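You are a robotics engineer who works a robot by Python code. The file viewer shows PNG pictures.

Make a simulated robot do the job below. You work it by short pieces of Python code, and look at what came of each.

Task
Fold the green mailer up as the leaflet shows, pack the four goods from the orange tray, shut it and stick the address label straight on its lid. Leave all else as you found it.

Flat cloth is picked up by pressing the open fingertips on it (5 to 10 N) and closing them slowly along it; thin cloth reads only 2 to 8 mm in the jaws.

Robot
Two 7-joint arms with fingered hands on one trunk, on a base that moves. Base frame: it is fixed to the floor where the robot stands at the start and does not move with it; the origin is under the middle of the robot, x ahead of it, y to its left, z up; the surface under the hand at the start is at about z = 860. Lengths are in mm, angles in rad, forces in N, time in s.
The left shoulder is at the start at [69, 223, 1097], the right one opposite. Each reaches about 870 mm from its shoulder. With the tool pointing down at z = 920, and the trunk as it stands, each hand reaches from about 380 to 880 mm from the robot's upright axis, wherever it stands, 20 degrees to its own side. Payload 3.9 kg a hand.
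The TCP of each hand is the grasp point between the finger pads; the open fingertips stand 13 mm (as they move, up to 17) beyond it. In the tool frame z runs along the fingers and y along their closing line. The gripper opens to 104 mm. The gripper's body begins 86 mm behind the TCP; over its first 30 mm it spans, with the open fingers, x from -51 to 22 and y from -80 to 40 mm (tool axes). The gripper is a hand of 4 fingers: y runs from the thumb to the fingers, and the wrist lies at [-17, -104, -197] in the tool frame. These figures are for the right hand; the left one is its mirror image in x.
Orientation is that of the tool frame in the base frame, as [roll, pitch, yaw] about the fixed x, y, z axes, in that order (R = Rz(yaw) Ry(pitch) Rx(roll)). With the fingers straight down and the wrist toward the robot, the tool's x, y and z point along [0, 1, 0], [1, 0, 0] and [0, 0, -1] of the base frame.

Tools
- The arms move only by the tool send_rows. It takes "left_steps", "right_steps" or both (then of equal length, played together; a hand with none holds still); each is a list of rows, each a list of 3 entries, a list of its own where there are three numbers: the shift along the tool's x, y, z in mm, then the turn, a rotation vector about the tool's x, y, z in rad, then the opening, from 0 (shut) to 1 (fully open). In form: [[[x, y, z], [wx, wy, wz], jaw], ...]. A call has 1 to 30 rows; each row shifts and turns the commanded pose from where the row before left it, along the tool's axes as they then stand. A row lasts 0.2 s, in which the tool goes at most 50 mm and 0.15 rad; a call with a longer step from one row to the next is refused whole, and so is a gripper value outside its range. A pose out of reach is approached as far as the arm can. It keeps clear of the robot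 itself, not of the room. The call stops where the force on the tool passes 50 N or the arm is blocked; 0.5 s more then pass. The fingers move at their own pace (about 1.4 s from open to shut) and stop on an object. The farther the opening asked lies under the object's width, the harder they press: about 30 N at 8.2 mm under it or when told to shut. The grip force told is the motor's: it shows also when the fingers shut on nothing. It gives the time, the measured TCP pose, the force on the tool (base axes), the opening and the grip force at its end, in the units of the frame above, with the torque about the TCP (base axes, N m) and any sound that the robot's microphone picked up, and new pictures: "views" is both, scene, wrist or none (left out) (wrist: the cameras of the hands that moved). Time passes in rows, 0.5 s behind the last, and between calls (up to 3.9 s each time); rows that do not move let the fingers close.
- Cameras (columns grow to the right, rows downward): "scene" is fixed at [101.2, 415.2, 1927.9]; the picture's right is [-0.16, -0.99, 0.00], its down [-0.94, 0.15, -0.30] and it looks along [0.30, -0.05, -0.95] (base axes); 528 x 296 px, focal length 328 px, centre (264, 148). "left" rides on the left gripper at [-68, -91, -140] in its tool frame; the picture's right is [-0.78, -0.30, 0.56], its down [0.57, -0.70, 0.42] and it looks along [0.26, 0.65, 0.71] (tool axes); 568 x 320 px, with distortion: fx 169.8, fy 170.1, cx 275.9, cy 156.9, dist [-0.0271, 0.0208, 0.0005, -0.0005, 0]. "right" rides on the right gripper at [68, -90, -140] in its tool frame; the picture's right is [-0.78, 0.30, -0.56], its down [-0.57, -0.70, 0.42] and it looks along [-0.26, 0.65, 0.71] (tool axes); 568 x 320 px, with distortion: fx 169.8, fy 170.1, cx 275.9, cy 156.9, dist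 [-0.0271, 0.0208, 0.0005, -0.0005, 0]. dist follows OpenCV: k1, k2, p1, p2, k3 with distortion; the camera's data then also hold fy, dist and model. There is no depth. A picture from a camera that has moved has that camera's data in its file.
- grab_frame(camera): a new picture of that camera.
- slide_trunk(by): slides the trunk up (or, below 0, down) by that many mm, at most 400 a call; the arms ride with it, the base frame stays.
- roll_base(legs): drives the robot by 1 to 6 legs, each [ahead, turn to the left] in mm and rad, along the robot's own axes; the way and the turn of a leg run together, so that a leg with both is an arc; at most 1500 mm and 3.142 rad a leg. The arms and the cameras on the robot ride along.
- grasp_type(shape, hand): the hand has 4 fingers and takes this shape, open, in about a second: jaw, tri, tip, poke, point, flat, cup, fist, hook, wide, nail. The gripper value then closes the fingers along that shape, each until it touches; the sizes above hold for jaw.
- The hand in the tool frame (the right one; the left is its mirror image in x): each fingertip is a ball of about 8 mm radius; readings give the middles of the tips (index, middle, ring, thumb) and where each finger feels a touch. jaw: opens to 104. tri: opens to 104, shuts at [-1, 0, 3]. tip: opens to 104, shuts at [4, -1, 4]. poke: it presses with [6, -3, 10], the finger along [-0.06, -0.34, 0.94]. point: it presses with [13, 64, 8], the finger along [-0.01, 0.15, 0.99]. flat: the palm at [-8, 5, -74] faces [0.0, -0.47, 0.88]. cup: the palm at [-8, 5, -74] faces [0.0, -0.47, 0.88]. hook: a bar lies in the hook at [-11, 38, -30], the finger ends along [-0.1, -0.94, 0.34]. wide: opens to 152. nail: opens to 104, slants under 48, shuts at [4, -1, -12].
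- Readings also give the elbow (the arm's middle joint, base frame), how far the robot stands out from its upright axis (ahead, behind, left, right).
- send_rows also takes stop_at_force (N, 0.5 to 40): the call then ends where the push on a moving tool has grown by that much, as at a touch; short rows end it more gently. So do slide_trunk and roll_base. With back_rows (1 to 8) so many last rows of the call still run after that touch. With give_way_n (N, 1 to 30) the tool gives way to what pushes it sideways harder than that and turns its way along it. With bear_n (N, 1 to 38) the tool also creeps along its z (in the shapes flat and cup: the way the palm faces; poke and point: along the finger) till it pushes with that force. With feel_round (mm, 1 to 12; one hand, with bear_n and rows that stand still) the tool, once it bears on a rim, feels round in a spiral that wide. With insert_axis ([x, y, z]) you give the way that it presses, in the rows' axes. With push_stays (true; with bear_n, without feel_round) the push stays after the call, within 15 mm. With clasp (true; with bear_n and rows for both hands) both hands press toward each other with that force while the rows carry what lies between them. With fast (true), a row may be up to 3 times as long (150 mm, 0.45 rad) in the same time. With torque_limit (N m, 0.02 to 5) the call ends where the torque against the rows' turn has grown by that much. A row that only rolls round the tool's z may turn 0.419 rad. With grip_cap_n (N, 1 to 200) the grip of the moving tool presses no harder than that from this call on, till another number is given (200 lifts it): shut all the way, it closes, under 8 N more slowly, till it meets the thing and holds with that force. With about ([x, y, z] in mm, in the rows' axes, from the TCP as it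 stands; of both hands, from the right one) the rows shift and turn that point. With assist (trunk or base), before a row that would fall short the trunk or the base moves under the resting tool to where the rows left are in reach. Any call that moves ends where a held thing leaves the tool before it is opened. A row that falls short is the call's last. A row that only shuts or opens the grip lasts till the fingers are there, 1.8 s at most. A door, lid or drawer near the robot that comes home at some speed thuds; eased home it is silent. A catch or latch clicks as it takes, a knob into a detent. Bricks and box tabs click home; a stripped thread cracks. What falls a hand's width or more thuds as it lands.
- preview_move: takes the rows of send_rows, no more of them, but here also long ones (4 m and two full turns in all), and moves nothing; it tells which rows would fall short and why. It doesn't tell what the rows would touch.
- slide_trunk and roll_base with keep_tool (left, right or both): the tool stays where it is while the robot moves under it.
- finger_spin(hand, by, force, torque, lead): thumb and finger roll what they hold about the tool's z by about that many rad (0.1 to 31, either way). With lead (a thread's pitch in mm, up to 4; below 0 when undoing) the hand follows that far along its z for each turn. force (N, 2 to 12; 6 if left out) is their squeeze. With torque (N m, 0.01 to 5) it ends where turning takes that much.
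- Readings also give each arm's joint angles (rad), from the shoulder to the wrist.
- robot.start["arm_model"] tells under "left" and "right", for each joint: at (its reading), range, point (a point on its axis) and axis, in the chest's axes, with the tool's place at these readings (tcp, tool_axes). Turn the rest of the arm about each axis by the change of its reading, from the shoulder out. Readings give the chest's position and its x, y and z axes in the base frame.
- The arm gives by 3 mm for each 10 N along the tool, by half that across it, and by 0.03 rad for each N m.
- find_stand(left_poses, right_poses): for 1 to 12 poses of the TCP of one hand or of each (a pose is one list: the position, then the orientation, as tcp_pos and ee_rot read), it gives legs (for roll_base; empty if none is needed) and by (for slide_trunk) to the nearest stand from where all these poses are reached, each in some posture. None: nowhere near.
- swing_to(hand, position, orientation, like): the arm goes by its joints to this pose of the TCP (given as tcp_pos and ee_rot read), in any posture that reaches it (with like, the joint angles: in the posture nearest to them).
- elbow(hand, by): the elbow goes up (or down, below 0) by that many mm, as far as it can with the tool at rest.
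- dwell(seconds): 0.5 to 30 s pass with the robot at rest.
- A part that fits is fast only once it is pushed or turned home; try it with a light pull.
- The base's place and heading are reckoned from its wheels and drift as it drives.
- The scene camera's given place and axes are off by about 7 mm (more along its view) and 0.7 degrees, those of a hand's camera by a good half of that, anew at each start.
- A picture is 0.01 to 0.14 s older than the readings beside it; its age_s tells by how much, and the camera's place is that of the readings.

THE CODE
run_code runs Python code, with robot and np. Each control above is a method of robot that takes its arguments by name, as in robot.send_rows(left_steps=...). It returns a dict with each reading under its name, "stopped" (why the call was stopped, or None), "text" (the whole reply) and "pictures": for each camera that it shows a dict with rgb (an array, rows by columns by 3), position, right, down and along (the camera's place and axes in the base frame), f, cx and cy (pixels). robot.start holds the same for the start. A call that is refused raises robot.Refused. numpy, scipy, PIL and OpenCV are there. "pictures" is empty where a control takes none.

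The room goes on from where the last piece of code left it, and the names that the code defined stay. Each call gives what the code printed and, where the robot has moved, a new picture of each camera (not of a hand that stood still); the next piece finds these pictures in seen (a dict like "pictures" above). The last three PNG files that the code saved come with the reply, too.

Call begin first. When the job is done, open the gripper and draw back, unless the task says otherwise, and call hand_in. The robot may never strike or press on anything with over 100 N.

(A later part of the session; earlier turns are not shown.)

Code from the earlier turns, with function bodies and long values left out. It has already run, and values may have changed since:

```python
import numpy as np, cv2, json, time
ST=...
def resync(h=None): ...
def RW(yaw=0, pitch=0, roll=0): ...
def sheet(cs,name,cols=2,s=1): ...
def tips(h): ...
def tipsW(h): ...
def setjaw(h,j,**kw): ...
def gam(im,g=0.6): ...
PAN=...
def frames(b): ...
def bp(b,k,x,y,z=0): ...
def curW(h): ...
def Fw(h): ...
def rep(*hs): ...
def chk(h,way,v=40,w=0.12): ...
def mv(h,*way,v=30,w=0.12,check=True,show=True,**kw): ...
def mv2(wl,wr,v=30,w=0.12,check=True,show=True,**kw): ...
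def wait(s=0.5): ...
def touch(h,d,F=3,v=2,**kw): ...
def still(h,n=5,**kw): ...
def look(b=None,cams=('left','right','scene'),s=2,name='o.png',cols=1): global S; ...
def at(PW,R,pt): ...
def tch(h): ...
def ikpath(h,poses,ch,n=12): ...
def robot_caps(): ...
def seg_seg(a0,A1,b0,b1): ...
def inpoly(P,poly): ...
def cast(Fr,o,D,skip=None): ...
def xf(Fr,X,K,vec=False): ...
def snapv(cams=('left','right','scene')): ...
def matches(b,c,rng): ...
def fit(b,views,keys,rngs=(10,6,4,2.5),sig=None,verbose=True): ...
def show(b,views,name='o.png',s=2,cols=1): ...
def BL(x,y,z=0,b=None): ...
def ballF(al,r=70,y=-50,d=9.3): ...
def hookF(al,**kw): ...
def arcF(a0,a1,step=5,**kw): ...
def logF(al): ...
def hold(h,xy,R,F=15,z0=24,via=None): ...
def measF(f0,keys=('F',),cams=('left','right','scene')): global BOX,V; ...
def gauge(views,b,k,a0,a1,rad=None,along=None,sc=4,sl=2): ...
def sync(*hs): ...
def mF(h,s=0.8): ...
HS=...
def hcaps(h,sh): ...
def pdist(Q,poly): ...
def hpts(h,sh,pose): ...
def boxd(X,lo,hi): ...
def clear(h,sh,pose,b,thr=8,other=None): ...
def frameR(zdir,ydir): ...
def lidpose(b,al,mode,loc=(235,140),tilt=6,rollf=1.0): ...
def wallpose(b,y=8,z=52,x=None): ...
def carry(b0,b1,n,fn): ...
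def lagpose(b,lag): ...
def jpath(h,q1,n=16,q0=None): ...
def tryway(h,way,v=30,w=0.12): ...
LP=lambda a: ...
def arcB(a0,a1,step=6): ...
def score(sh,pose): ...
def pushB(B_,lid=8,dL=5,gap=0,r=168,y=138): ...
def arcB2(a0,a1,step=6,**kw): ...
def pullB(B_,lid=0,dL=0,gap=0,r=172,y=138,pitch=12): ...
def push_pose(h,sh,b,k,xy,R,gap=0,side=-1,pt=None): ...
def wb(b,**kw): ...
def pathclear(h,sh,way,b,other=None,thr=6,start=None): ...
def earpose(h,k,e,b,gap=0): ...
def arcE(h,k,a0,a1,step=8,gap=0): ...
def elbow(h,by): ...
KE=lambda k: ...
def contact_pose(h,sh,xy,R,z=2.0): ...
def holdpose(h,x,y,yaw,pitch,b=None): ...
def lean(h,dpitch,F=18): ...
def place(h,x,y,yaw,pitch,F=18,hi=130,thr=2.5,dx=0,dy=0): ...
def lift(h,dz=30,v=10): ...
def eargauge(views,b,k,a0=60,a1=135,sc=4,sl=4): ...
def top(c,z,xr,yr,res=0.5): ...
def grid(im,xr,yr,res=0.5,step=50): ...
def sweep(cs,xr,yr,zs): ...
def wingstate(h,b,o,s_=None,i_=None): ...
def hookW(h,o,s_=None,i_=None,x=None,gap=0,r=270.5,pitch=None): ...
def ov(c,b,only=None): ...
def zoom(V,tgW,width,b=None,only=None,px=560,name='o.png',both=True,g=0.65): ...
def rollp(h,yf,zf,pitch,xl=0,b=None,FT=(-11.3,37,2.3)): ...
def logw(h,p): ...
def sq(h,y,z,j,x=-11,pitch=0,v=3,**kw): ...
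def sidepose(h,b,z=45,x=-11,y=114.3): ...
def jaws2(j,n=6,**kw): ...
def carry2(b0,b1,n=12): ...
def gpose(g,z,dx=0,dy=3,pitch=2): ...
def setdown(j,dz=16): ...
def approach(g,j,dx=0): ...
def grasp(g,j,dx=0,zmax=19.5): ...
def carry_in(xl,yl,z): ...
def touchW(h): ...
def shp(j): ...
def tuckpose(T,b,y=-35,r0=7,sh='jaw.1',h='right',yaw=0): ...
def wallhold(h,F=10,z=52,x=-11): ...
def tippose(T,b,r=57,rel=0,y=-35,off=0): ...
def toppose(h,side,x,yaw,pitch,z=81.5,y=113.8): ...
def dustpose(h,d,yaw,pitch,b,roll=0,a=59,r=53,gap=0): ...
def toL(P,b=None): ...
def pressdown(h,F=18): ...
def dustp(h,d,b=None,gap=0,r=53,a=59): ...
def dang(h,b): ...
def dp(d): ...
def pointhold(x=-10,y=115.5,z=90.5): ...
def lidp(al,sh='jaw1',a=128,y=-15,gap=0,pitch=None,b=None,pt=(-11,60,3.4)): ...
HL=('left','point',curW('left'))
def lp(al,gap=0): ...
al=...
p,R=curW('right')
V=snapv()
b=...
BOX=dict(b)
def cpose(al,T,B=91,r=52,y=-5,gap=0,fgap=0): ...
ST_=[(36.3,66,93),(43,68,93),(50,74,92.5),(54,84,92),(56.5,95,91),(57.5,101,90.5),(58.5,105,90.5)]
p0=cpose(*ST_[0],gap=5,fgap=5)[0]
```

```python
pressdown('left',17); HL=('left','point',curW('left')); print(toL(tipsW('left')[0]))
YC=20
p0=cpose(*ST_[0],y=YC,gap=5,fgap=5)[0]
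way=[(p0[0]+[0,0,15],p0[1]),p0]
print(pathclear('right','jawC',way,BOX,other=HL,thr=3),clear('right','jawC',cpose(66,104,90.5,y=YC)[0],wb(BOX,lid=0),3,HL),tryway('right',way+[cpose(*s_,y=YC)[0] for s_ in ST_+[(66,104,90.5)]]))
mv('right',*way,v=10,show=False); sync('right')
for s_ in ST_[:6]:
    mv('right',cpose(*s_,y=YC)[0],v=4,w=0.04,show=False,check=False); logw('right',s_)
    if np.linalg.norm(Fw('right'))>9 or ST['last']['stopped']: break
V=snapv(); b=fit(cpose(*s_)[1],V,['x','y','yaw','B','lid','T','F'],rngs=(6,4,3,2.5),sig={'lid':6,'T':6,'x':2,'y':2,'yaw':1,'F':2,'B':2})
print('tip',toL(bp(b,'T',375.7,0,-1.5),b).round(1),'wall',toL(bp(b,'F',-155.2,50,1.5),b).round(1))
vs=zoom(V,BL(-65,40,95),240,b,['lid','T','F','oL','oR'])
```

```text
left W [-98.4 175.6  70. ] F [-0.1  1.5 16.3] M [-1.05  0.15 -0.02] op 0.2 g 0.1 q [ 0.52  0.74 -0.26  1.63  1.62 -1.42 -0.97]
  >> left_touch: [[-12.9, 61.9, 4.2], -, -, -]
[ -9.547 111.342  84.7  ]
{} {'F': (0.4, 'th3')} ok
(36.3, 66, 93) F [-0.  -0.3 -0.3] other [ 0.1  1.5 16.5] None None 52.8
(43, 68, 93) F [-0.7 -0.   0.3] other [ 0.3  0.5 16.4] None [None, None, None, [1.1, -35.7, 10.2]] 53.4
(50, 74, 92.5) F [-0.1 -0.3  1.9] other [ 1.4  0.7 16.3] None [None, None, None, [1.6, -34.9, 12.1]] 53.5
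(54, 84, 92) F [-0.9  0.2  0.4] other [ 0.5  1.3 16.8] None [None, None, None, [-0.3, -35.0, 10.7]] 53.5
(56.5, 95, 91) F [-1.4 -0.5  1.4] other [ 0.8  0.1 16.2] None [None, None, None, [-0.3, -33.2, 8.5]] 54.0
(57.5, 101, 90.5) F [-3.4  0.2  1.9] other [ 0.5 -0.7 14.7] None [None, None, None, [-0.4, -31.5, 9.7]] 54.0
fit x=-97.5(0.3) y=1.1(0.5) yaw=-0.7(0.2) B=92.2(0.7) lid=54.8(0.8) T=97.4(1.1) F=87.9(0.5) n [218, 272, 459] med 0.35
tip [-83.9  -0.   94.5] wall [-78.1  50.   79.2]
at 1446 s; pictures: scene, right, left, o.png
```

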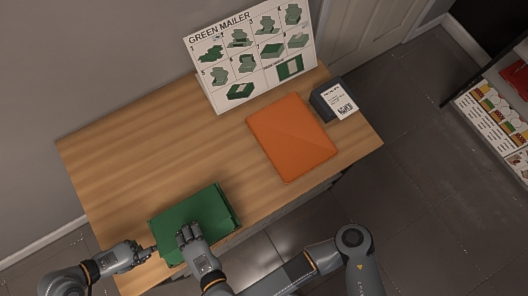

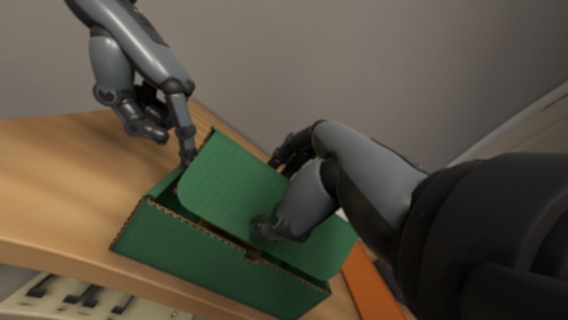

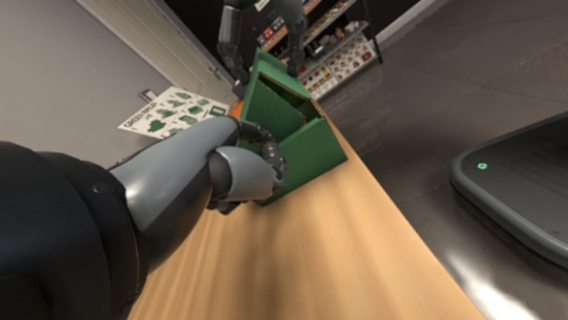

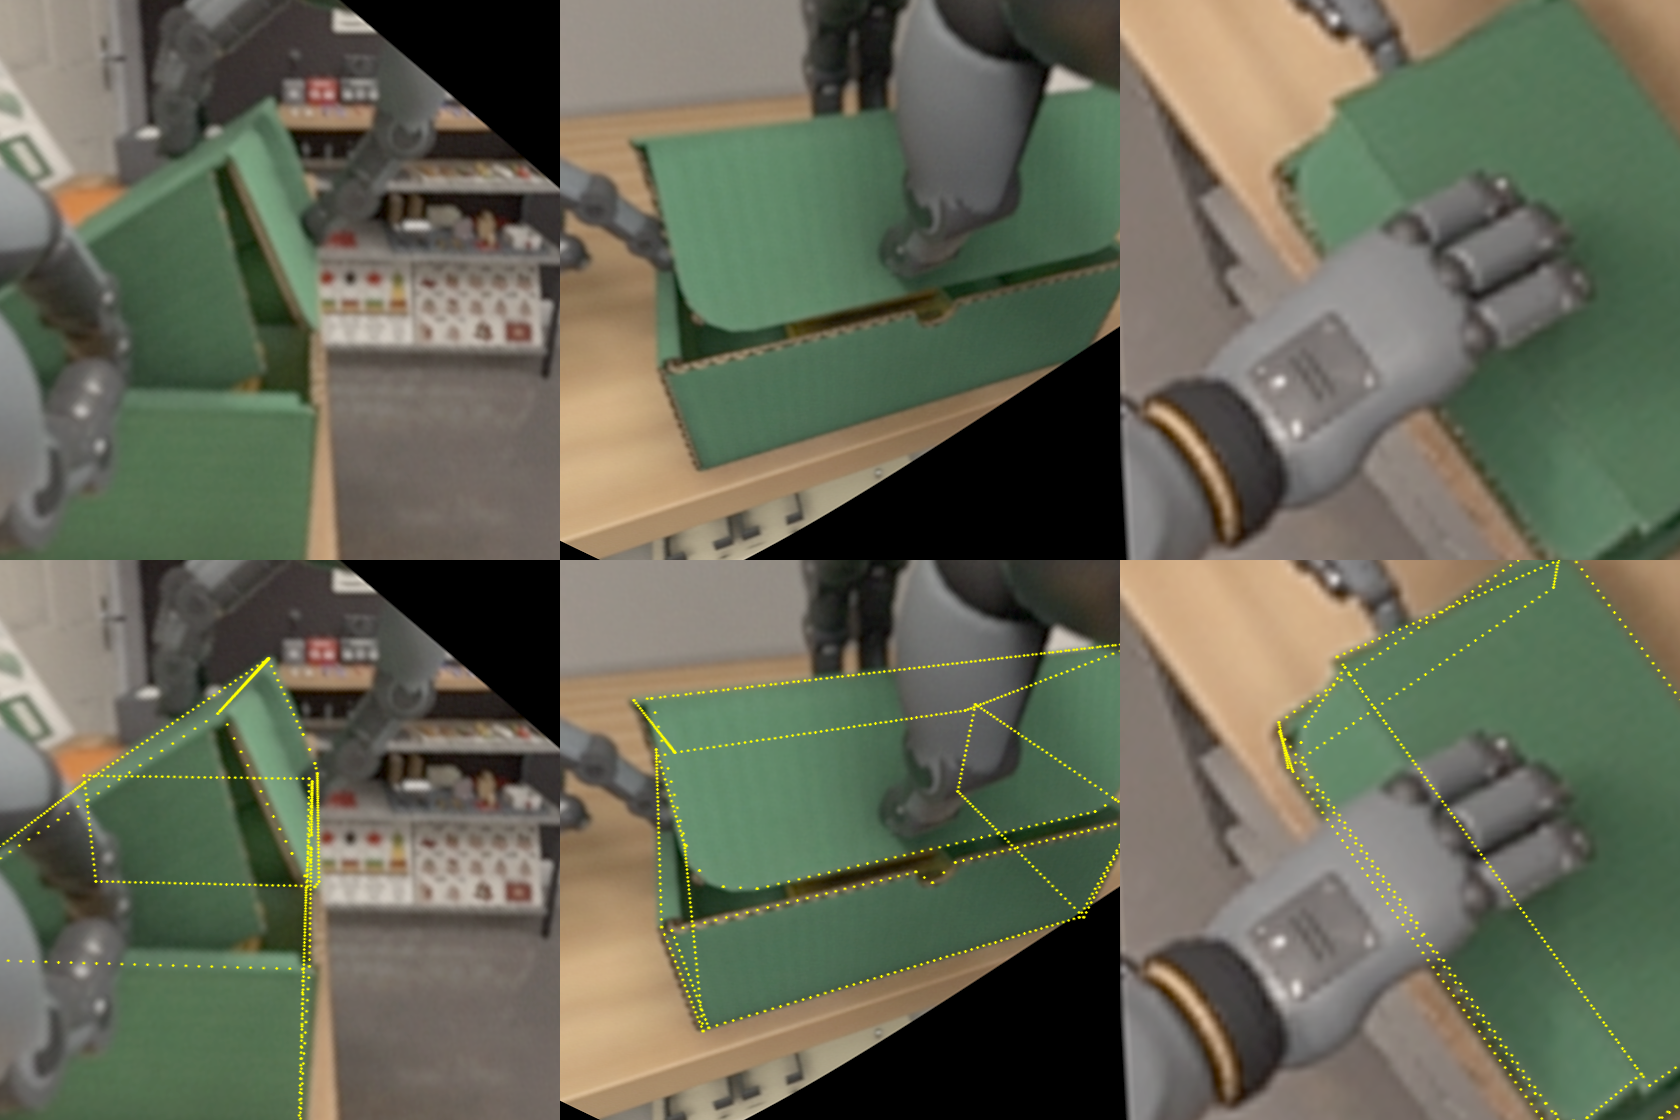

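```python
def meas_tip(b,show_=True):
    V=snapv(); b=fit(b,V,['x','y','yaw','B','lid','T','F'],rngs=(6,4,3,2.5),sig={'lid':6,'T':6,'x':2,'y':2,'yaw':1,'F':2,'B':2})
    print('alpha',round(b['B']+b['lid']-90,1),'tip',toL(bp(b,'T',375.7,0,-1.5),b).round(1),'wall',toL(bp(b,'F',-155.2,50,1.5),b).round(1))
    if show_: zoom(V,BL(-65,40,85),200,b,['lid','T','F','oL','oR'])
    return b,V
for s_ in [(58.5,105,90.5),(60,107.5,90.5)]:
    mv('right',cpose(*s_,y=YC)[0],v=3,w=0.04,show=False,check=False); logw('right',s_)
b,V=meas_tip(wb(b,T=104,lid=58))
```

```text
(58.5, 105, 90.5) F [-2.7  0.1  1. ] other [ 1.3  0.4 16.2] None [None, None, None, [0.5, -31.2, 7.8]] 53.5
(60, 107.5, 90.5) F [-2.4 -0.2  0.6] other [ 1.   1.  15.8] None [None, None, None, [-0.5, -31.1, 9.2]] 53.0
fit x=-98.9(0.2) y=0.6(0.5) yaw=-0.8(0.2) B=91.3(0.6) lid=58.2(0.8) T=103.6(1.9) F=87.9(0.5) n [222, 259, 306] med 0.29
alpha 59.5 tip [-75.9  -0.   85. ] wall [-78.   50.   79.2]
at 1447 s; pictures: scene, right, o.png
```

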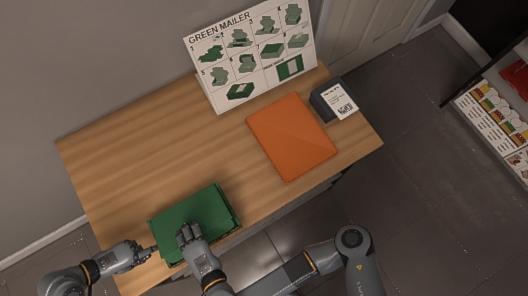

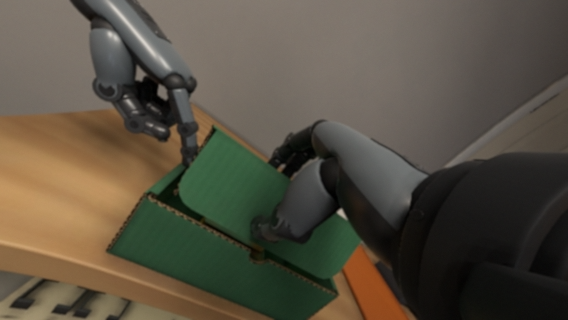

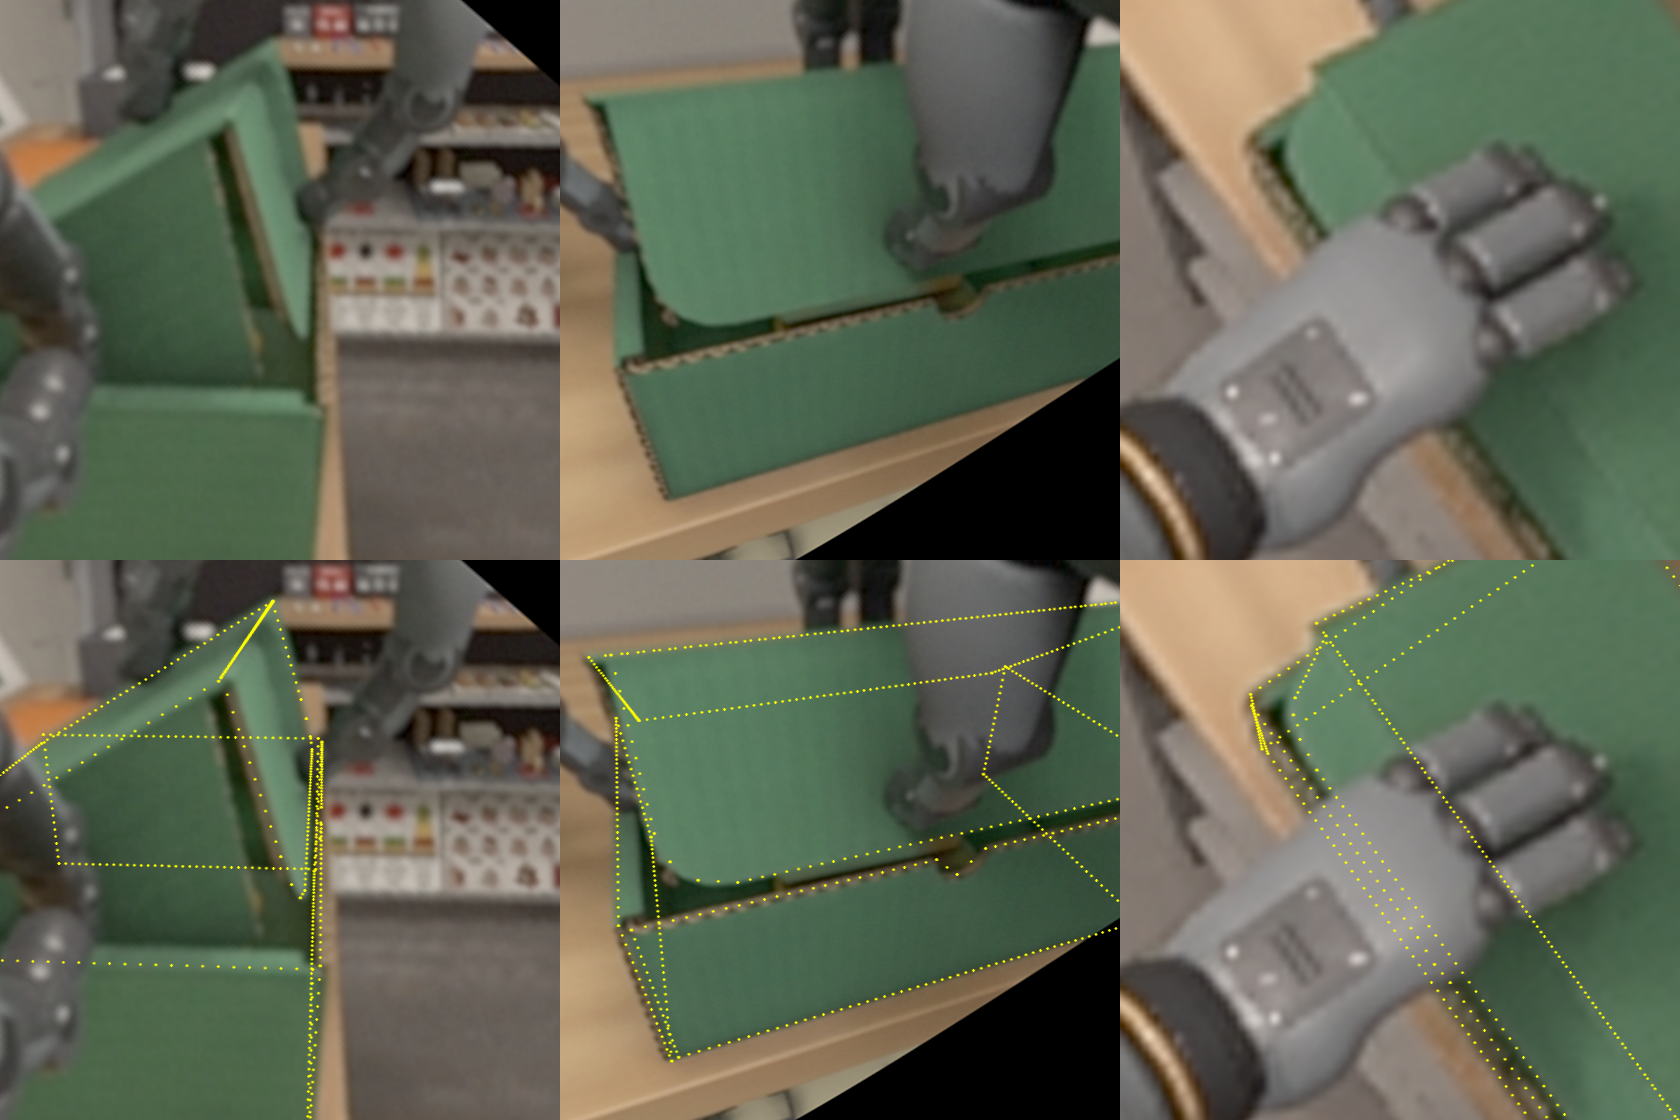

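```python
for s_ in [(62,107.7,90.5),(64,107.5,90.5),(66,107,90.5)]:
    mv('right',cpose(*s_,y=YC)[0],v=2,w=0.03,show=False,check=False); logw('right',s_)
    if np.linalg.norm(Fw('right'))>7 or ST['last']['stopped']: break
b,V=meas_tip(wb(b,T=103.5,lid=64))
```

```text
(62, 107.7, 90.5) F [-2.6 -0.7  1.6] other [ 0.6 -0.8 16. ] None [None, None, None, [0.4, -30.7, 7.9]] 54.0
(64, 107.5, 90.5) F [-1.8  0.9  1.8] other [ 0.4  1.  16.6] None [None, None, None, [-0.3, -31.3, 8.2]] 52.6
(66, 107, 90.5) F [-1.9 -0.3  1. ] other [ 1.2  0.5 16.2] None [None, None, None, [0.5, -31.4, 9.3]] 53.7
fit x=-97.8(0.3) y=0.5(0.4) yaw=-0.6(0.2) B=91.9(0.6) lid=62.6(0.7) T=105.4(1.9) F=87.5(0.5) n [241, 226, 321] med 0.29
alpha 64.5 tip [-74.6  -0.   71.2] wall [-78.6  50.   79.2]
at 1451 s; pictures: scene, right, left, o.png
```

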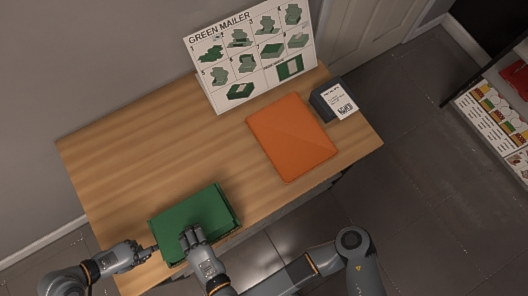

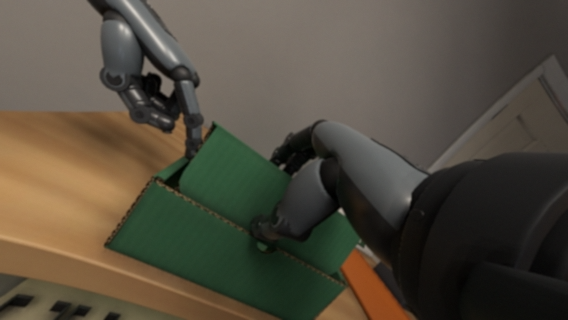

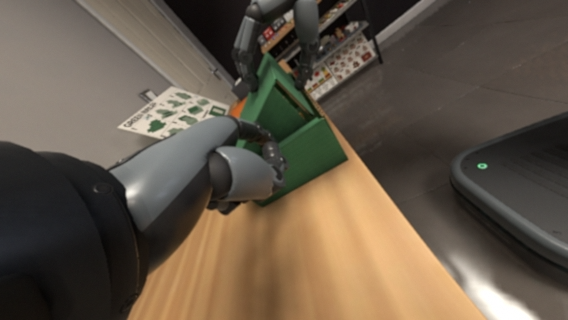

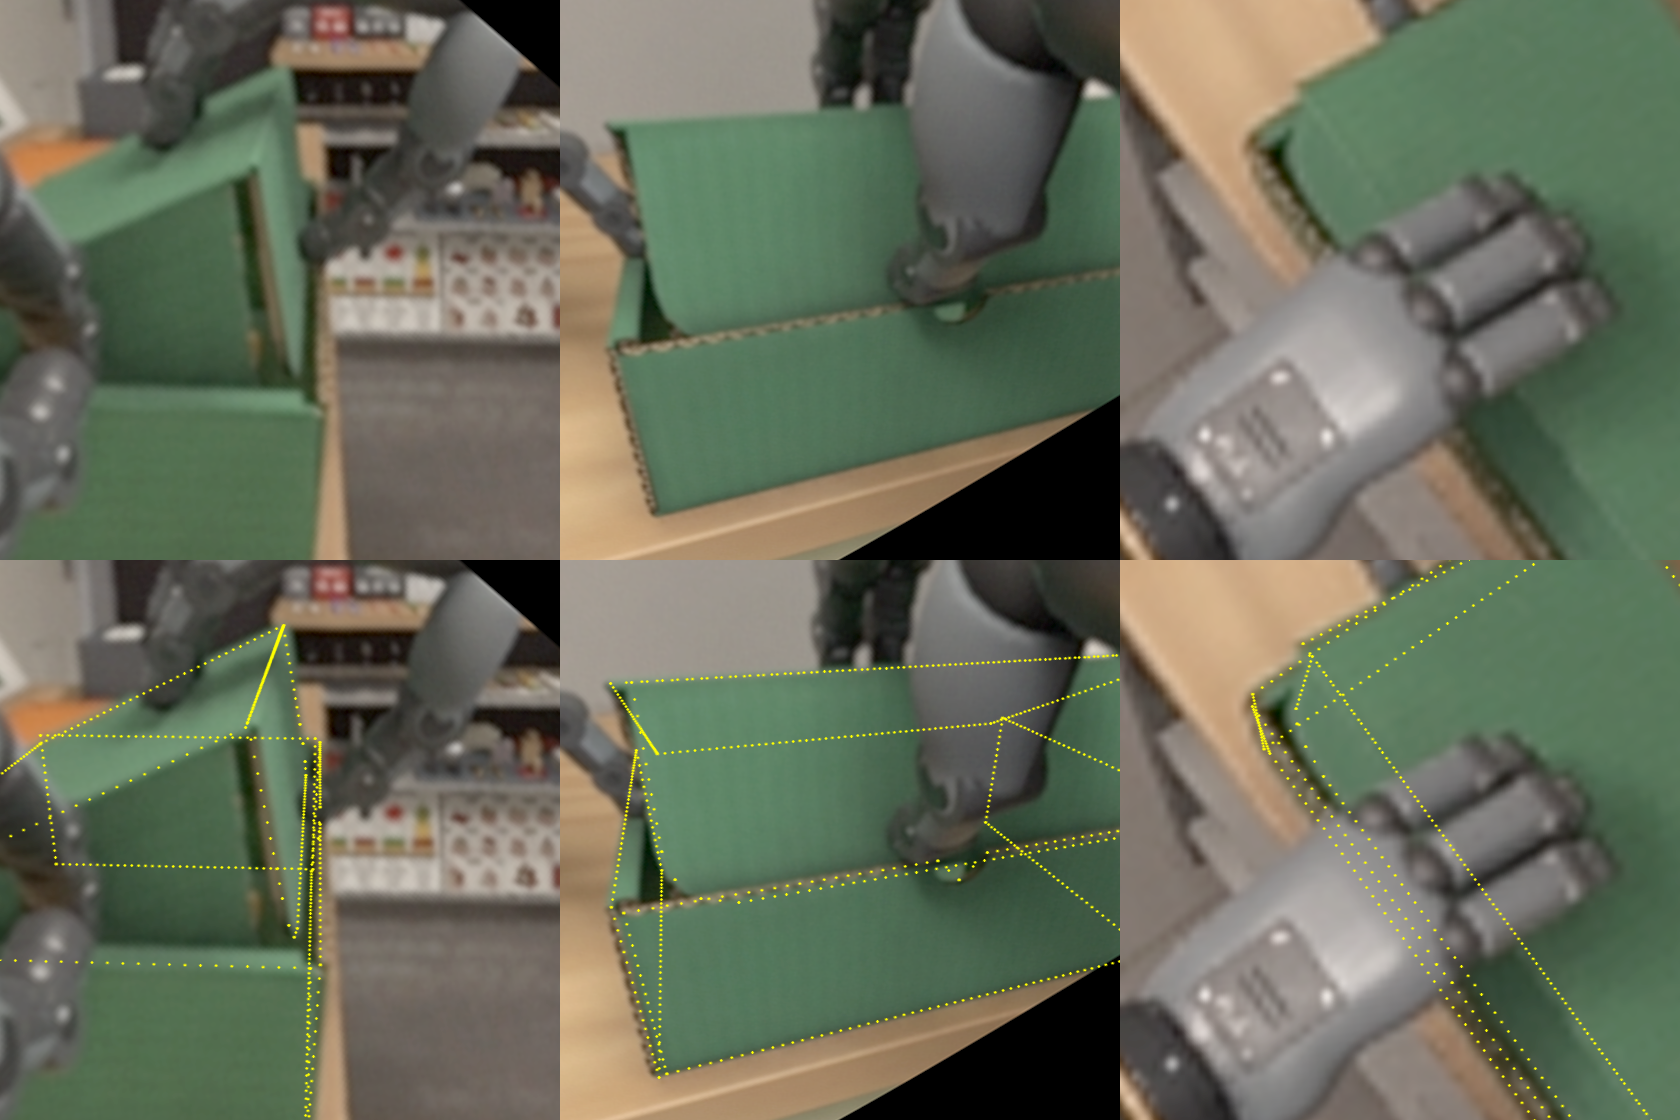

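```python
BOX=wb(b,x=-98,y=0.8,yaw=-0.7)
def fp(al,pitch,a=117,y=None,B=91.5):
    bb=wb(BOX,B=B,lid=al+90-B)
    return push_pose('right','jawC',bb,'lid',(154.2+a,(YC+9.7) if y is None else y),RW(BOX['yaw'],pitch),0.5,pt=(9.7,34.1,4.5))
p,R=curW('right'); print(p,fp(66,41)[0],toL(tipsW('right')[0]))
for al,pit in ((67,37),(68.5,30),(70,22),(72,12)):
    mv('right',fp(al,pit),v=3,w=0.04,show=False,check=False); logw('right',(al,pit))
    if np.linalg.norm(Fw('right'))>8: break
b,V=meas_tip(wb(b,T=98,lid=70,F=85))
```

```text
[-148.828   22.536  114.278] [-154.463   21.491  116.196] [-22.335  30.646 135.449]
(67, 37) F [ 1.2 -1.4  0.7] other [-0.   1.  17.2] None [[10.7, 28.9, 7.7], [-10.4, 29.3, 7.0], None, None] 53.7
(68.5, 30) F [1.1 0.4 0.5] other [-0.3  0.5 16.5] None [[9.7, 30.0, 7.2], [-10.9, 29.6, 8.1], None, None] 53.4
(70, 22) F [0.7 0.3 1. ] other [-0.8  0.4 16.6] None [[9.2, 29.3, 8.9], [-11.0, 32.3, 12.3], None, None] 52.5
(72, 12) F [0.3 0.4 2.5] other [ 0.3 -0.3 16.4] None [None, [-12.7, 33.8, 13.0], None, None] 53.1
fit x=-96.1(0.4) y=0.9(0.4) yaw=-0.7(0.2) B=93.0(0.7) lid=68.7(1.2) T=99.4(2.0) F=86.9(0.5) n [222, 238, 355] med 0.28
alpha 71.7 tip [-81.5   0.   53.4] wall [-79.4  50.   79.2]
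at 1455 s; pictures: scene, right, o.png
```

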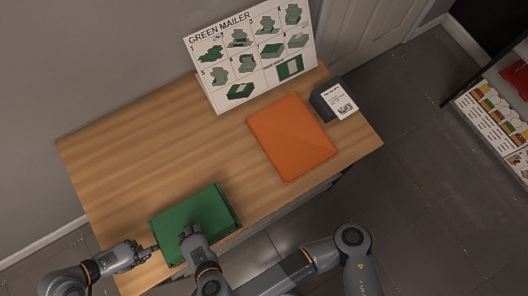

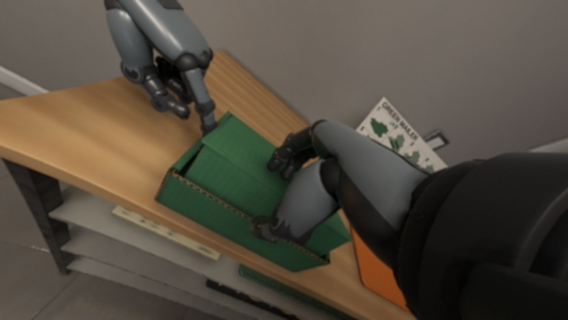

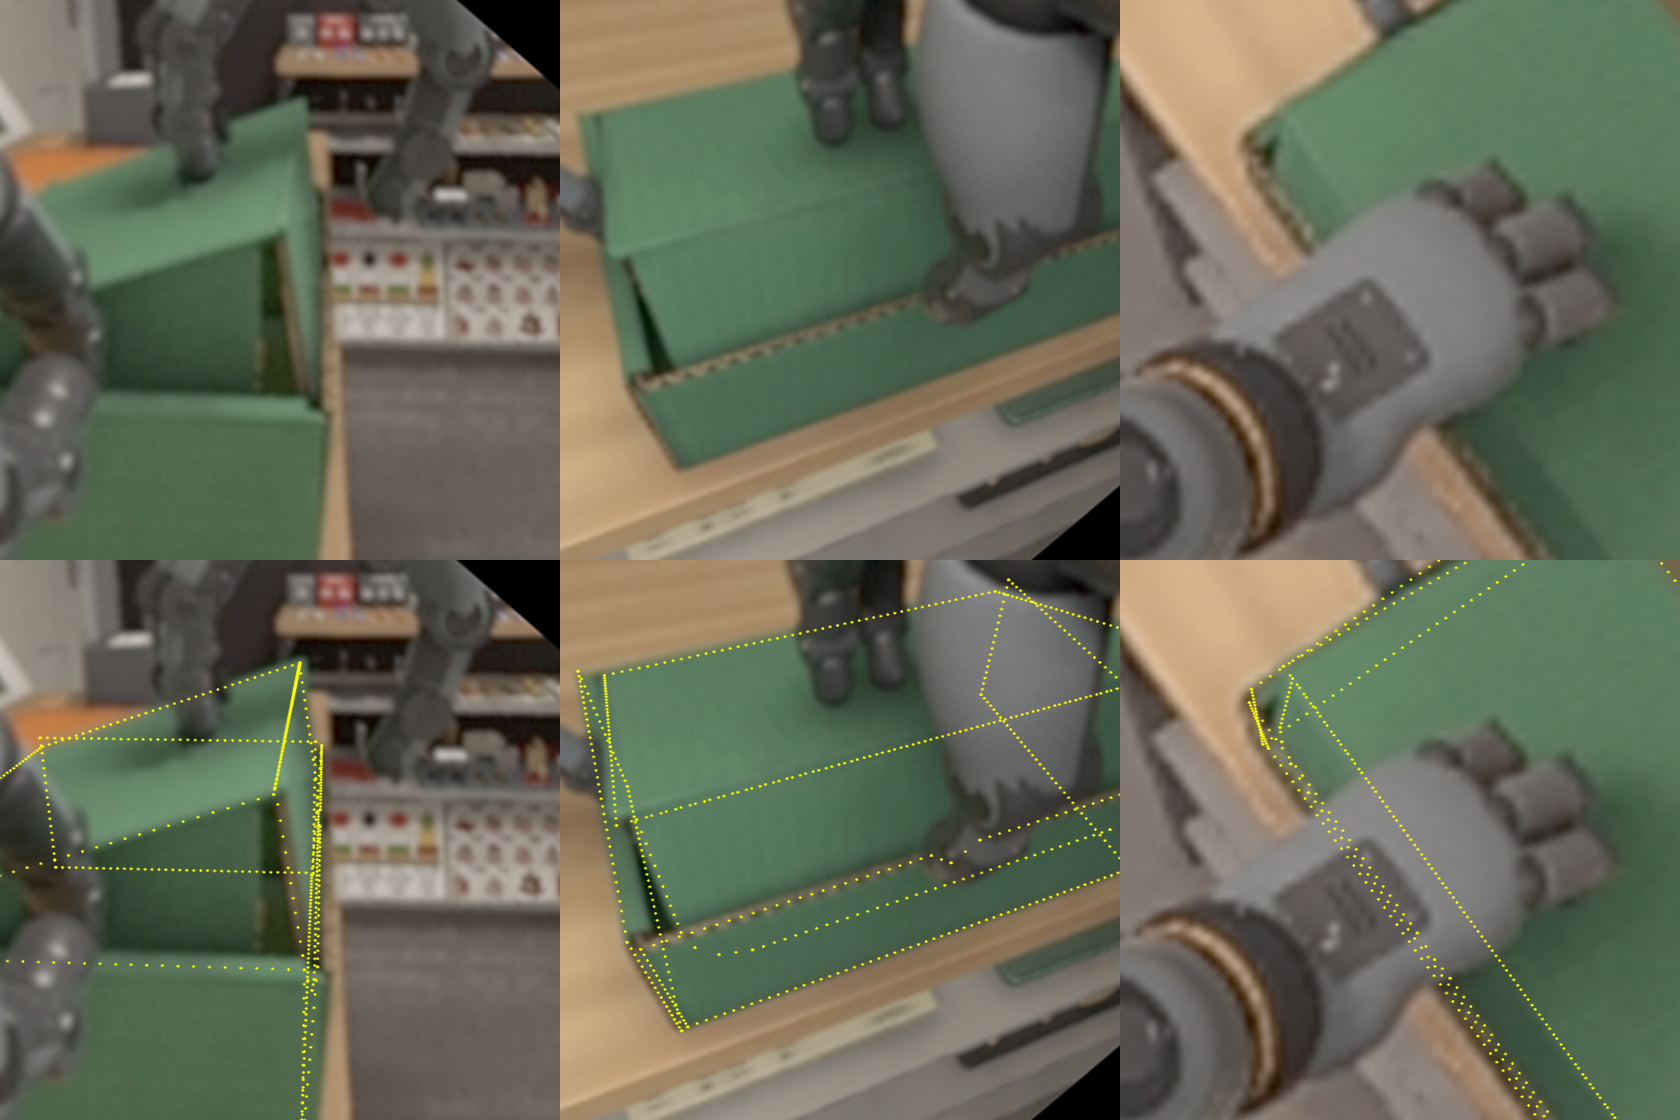

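```python
resync('left'); p,R=curW('left')
mv('left',(p+[0,3,10],R),(p+[0,35,18],R),v=5,check=False); resync('left'); HL=('left','point',curW('left'))
for al in (76,80,84,87):
    mv('right',fp(al,10,a=120,B=92.5),v=3,w=0.04,show=False,check=False); logw('right',al)
    if np.linalg.norm(Fw('right'))>9: break
b,V=meas_tip(wb(b,T=92,lid=al-2.5,B=92.5,F=87))
```

```text
left W [-98.4 210.6  79.5] F [ 0.1  0.4 -0.8] M [ 0.02 -0.01  0.04] op 95.9 g 0.1 q [ 0.52  0.79 -0.22  1.62  1.65 -1.48 -0.99]
  >> right_touch: [-, [-11.6, 33.7, 12.5], -, -]
76 F [ 0.6 -0.6  1.5] other [ 0.6 -1.2 -0.3] None [None, [-10.5, 35.4, 13.3], None, None] 53.7
80 F [ 0.5 -0.3  2. ] other [ 0.1  0.5 -0.2] None [None, [-11.3, 32.4, 13.4], None, None] 52.8
84 F [-0.8 -1.2  1.5] other [ 0.3 -0.1  0.1] None [None, [-10.4, 33.7, 13.3], None, None] 52.8
87 F [ 0.  -0.2  1. ] other [-0.5 -0.4 -0.1] None [None, [-10.3, 33.4, 13.7], None, None] 52.3
fit x=-96.3(0.5) y=0.6(0.4) yaw=-0.7(0.3) B=92.9(0.7) lid=83.8(1.0) T=87.4(1.0) F=87.1(0.5) n [307, 347, 303] med 0.30
alpha 86.7 tip [-85.    0.   14.7] wall [-79.1  50.   79.2]
at 1463 s; pictures: scene, right, left, o.png
```

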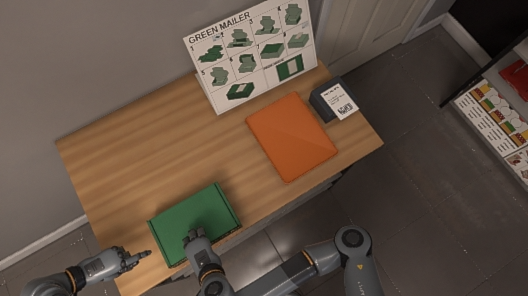

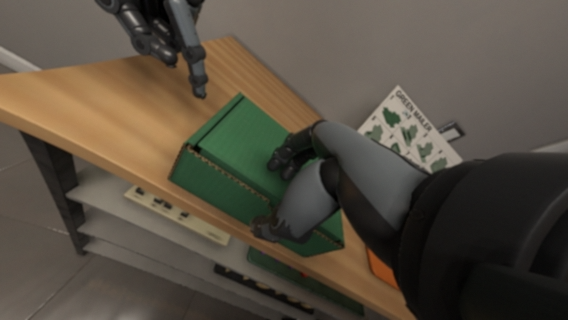

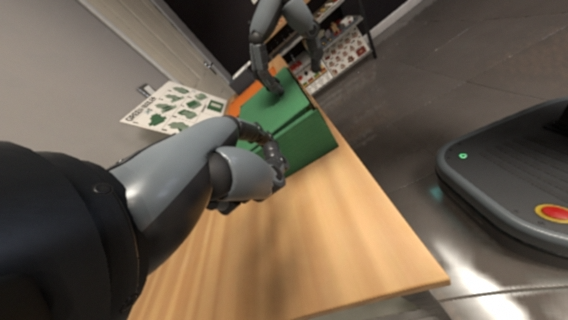

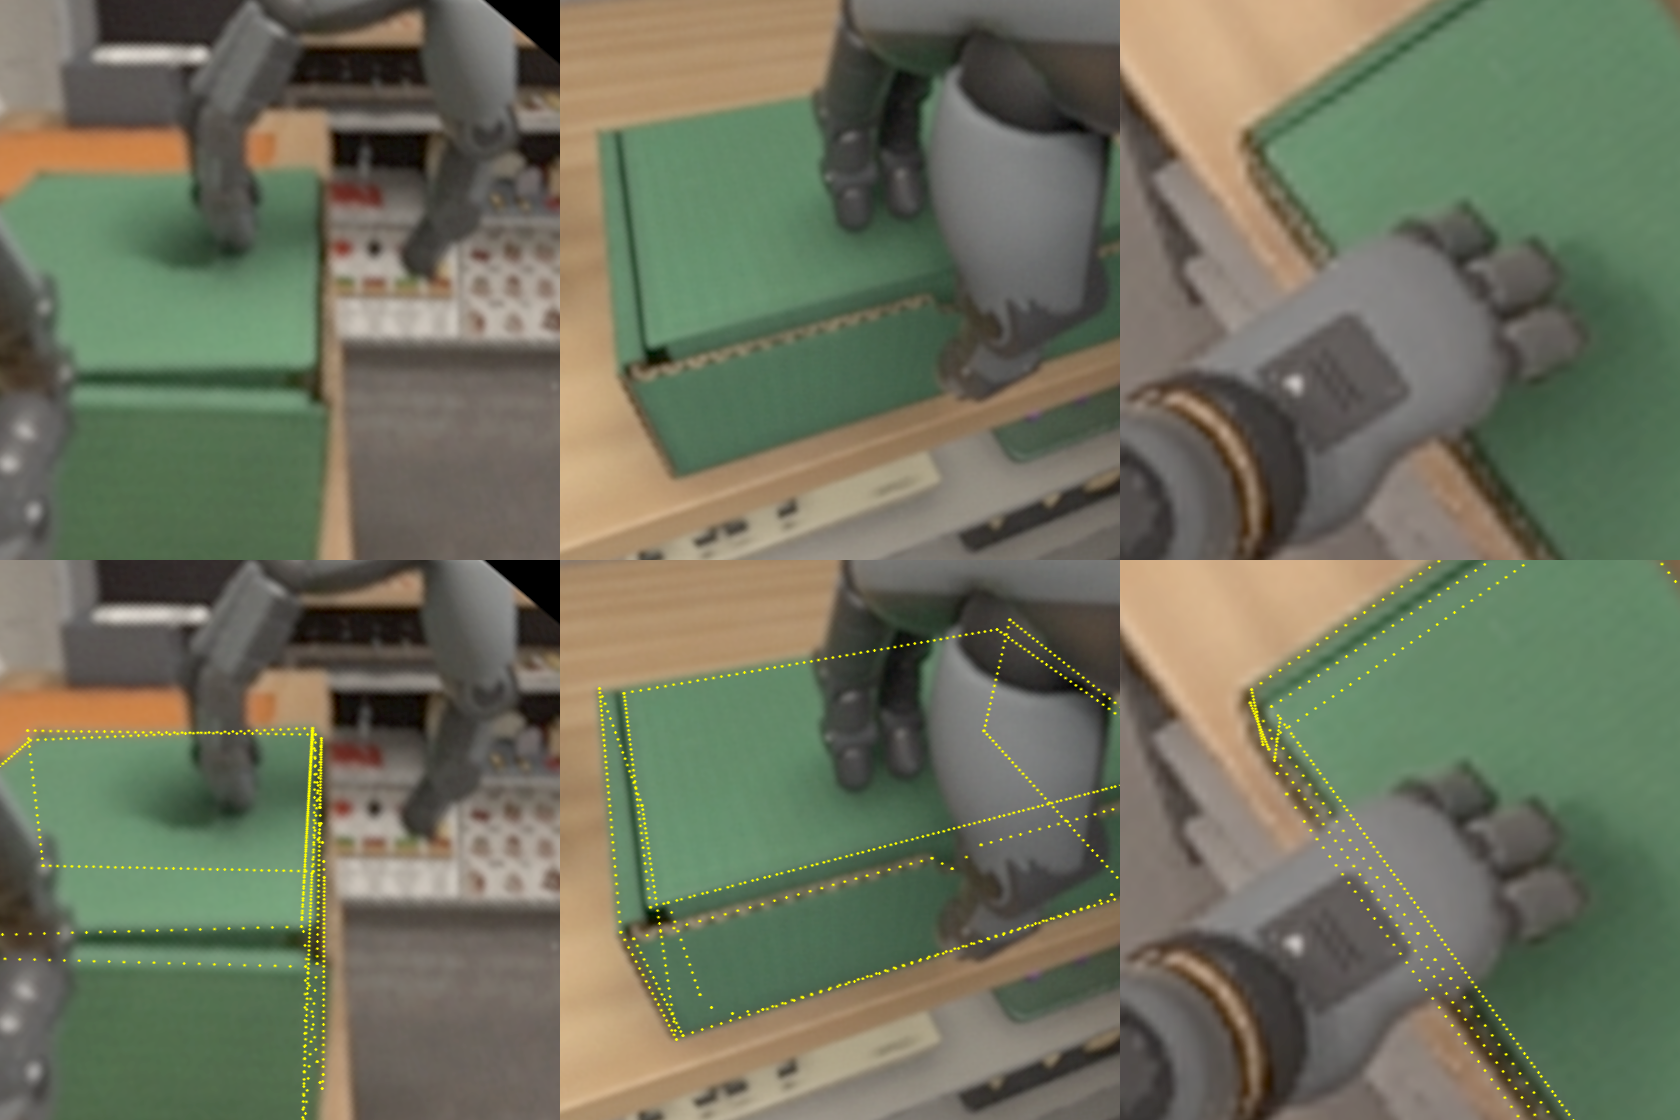

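```python
p,R=curW('right')
for dz in (3,6,8,10,12):
    mv('right',(p-[0,0,dz],R),v=1,show=False,check=False); wait(0.5); logw('right',dz); print('   ',[None if t_ is None else toL(t_).round(1) for t_ in touchW('right')])
    if Fw('right')[2]>4.5: break
wait(2.0); logw('right','hold')
p,R=curW('right'); mv('right',(p+[0,0,8],R),v=1.5,show=False,check=False); logw('right','up8')
mv('right',(p+[0,0,45],R),v=8,check=False); wait(2)
b,V=meas_tip(wb(b,T=90,lid=87,B=92.5,F=87))
```

```text
3 F [0.  0.1 1.1] other [ 0.4 -0.1  0.2] None [None, [-10.3, 34.0, 12.9], None, None] 52.8
    [None, array([-43.3,  10.4,  83.3]), None, None]
6 F [ 0.7 -0.2  1.5] other [-0.4  0.2 -0.1] None [None, [-11.1, 33.8, 14.3], None, None] 52.8
    [None, array([-44.5,   9.1,  79.3]), None, None]
8 F [-0.6 -0.2  1.2] other [ 0.7 -0.1  0.6] None [None, [-11.2, 33.3, 12.2], None, None] 52.6
    [None, array([-45.3,   8.9,  79.5]), None, None]
10 F [-0.4 -0.   0.4] other [ 0.3 -0.1 -0.7] None [None, [-10.9, 34.3, 13.5], None, None] 53.0
    [None, array([-44.6,   9.1,  77.4]), None, None]
12 F [-0.4  0.1  4. ] other [-0.1 -0.3 -0.6] None [None, [-10.8, 33.9, 13.3], None, None] 53.2
    [None, array([-43.9,   8.8,  76.7]), None, None]
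hold F [-0.2 -0.9  4.3] other [-0.1 -0.6  0.6] None [None, [-11.6, 33.9, 13.5], None, None] 52.9
up8 F [-0.1  0.4  0. ] other [-0.  -0.6 -0.8] None None 53.1
right W [-178.4   20.7  126.5] F [ 0.8  0.3 -0.1] M [ 0.01  0.02 -0.02] op 53.1 g 0.1 q [ 0.92  0.66 -1.17  2.21  0.28 -1.69  1.48]
fit x=-96.8(0.7) y=1.2(0.4) yaw=-0.6(0.2) B=92.7(0.7) lid=86.0(1.1) T=87.4(0.9) F=87.1(0.6) n [297, 320, 304] med 0.32
alpha 88.7 tip [-82.4  -0.    9.2] wall [-79.1  50.   79.2]
at 1476 s; pictures: scene, right, o.png
```

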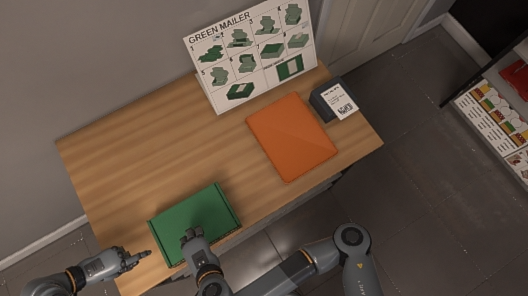

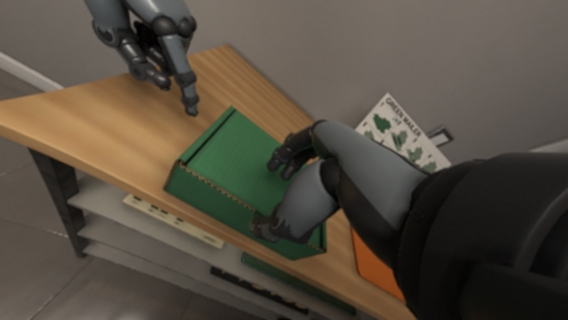

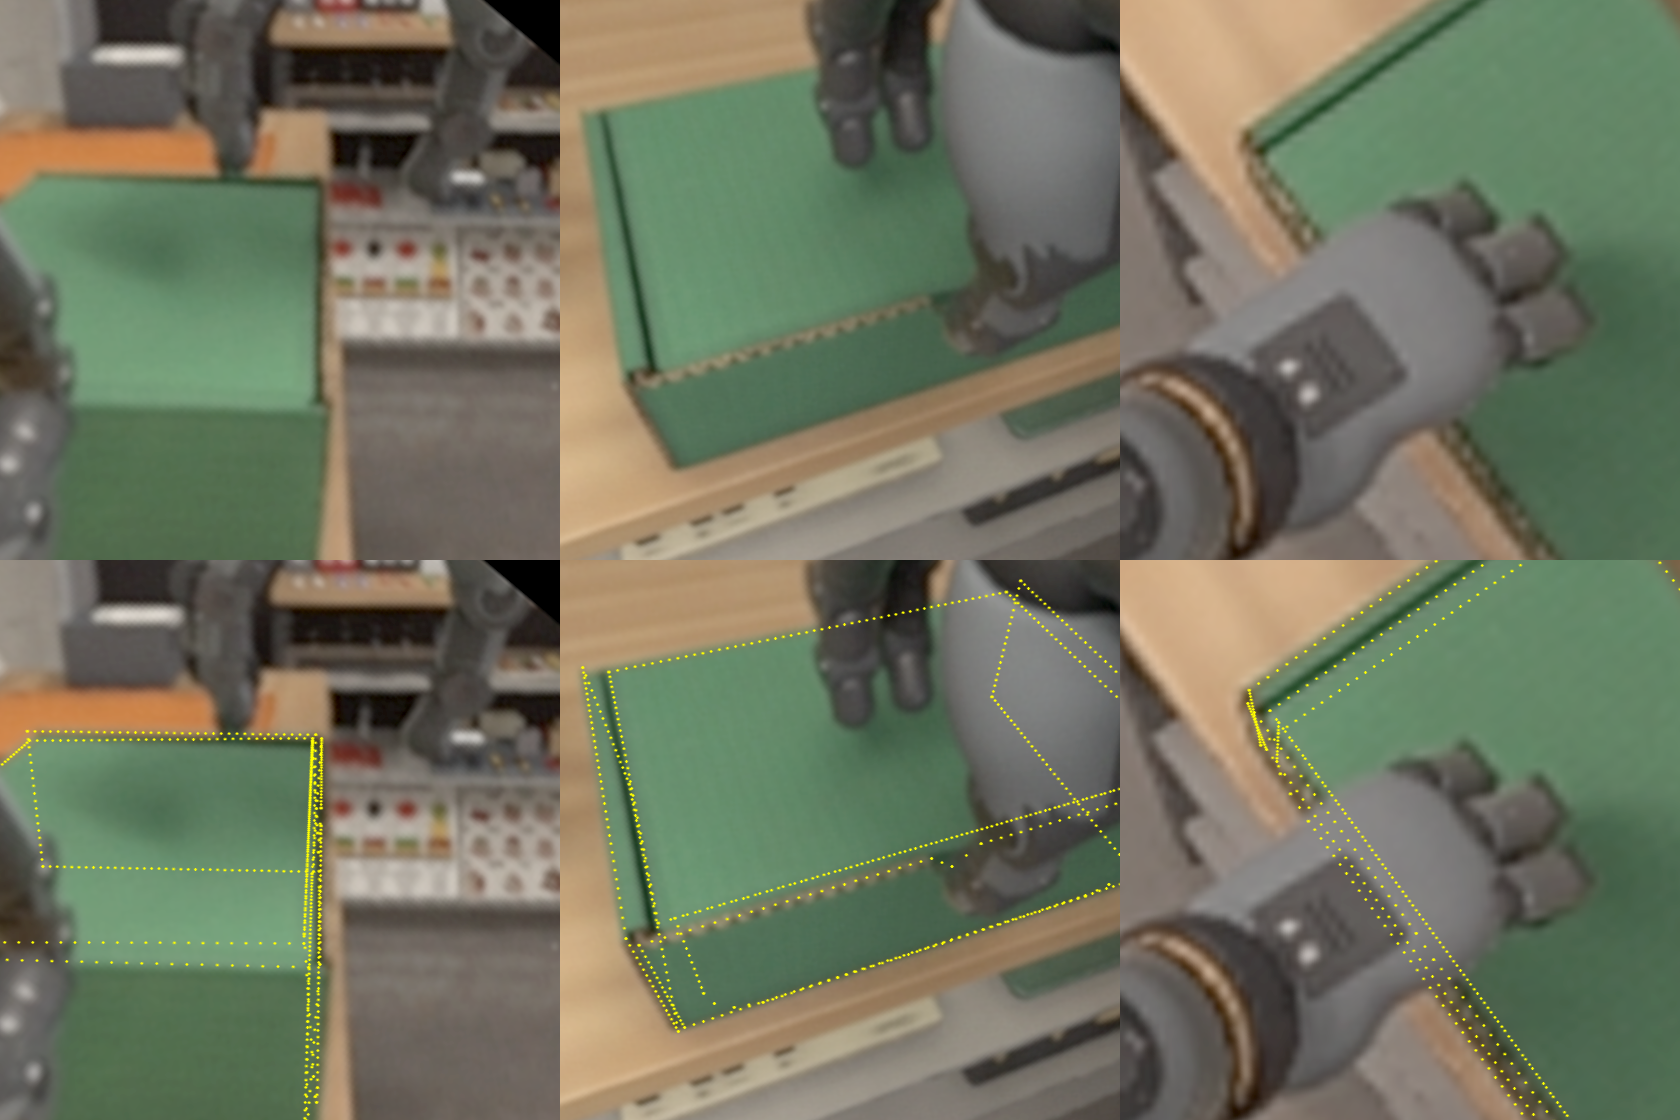

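```python
BOX=wb(b,B=92.7,lid=88,T=88)
setjaw('right',0.0)
LV=[]
ways=[[(np.array([-150,-150,150.]),RW(10,15)),(np.array([-120,-400,160.]),RW(-10,25)),(np.array([-70,-640,170.]),RW(-25,30))],
      [(np.array([-20,-640,165.]),RW(-25,25))],
      [(np.array([-90,-660,130.]),RW(-15,45))]]
for way in ways:
    pc=pathclear('right','jaw0',way,BOX,thr=12); t_=tryway('right',way); print(pc,t_)
    if pc or t_!='ok': break
    mv('right',*way,v=30); wait(0.6); LV.append(snapv(('right',))[0])
sheet([gam(c['rgb'],0.8) for c in LV],'o.png',2,1)
```

```text
{} ok
right W [ -68.9 -639.5  167.9] F [ 0.6 -0.8 -0.3] M [ 0.   -0.02  0.02] op 0.0 g 30.1 q [ 0.34  1.64 -0.74  1.43  0.25 -0.25  1.58]
{} ok
right W [ -18.3 -640.6  162.2] F [-0.8  0.2 -0.4] M [ 0.01 -0.01 -0.05] op 0.0 g 29.9 q [ 0.82  1.51 -1.13  1.26  0.76 -0.33  1.09]
{} ok
right W [ -86.5 -658.5  129.9] F [-0.2 -0.4  0. ] M [ 0.01 -0.01  0.03] op 0.0 g 30.3 q [ 0.    1.09 -0.01  1.19 -0.18  0.12  1.27]
at 1489 s; pictures: scene, right, o.png
```

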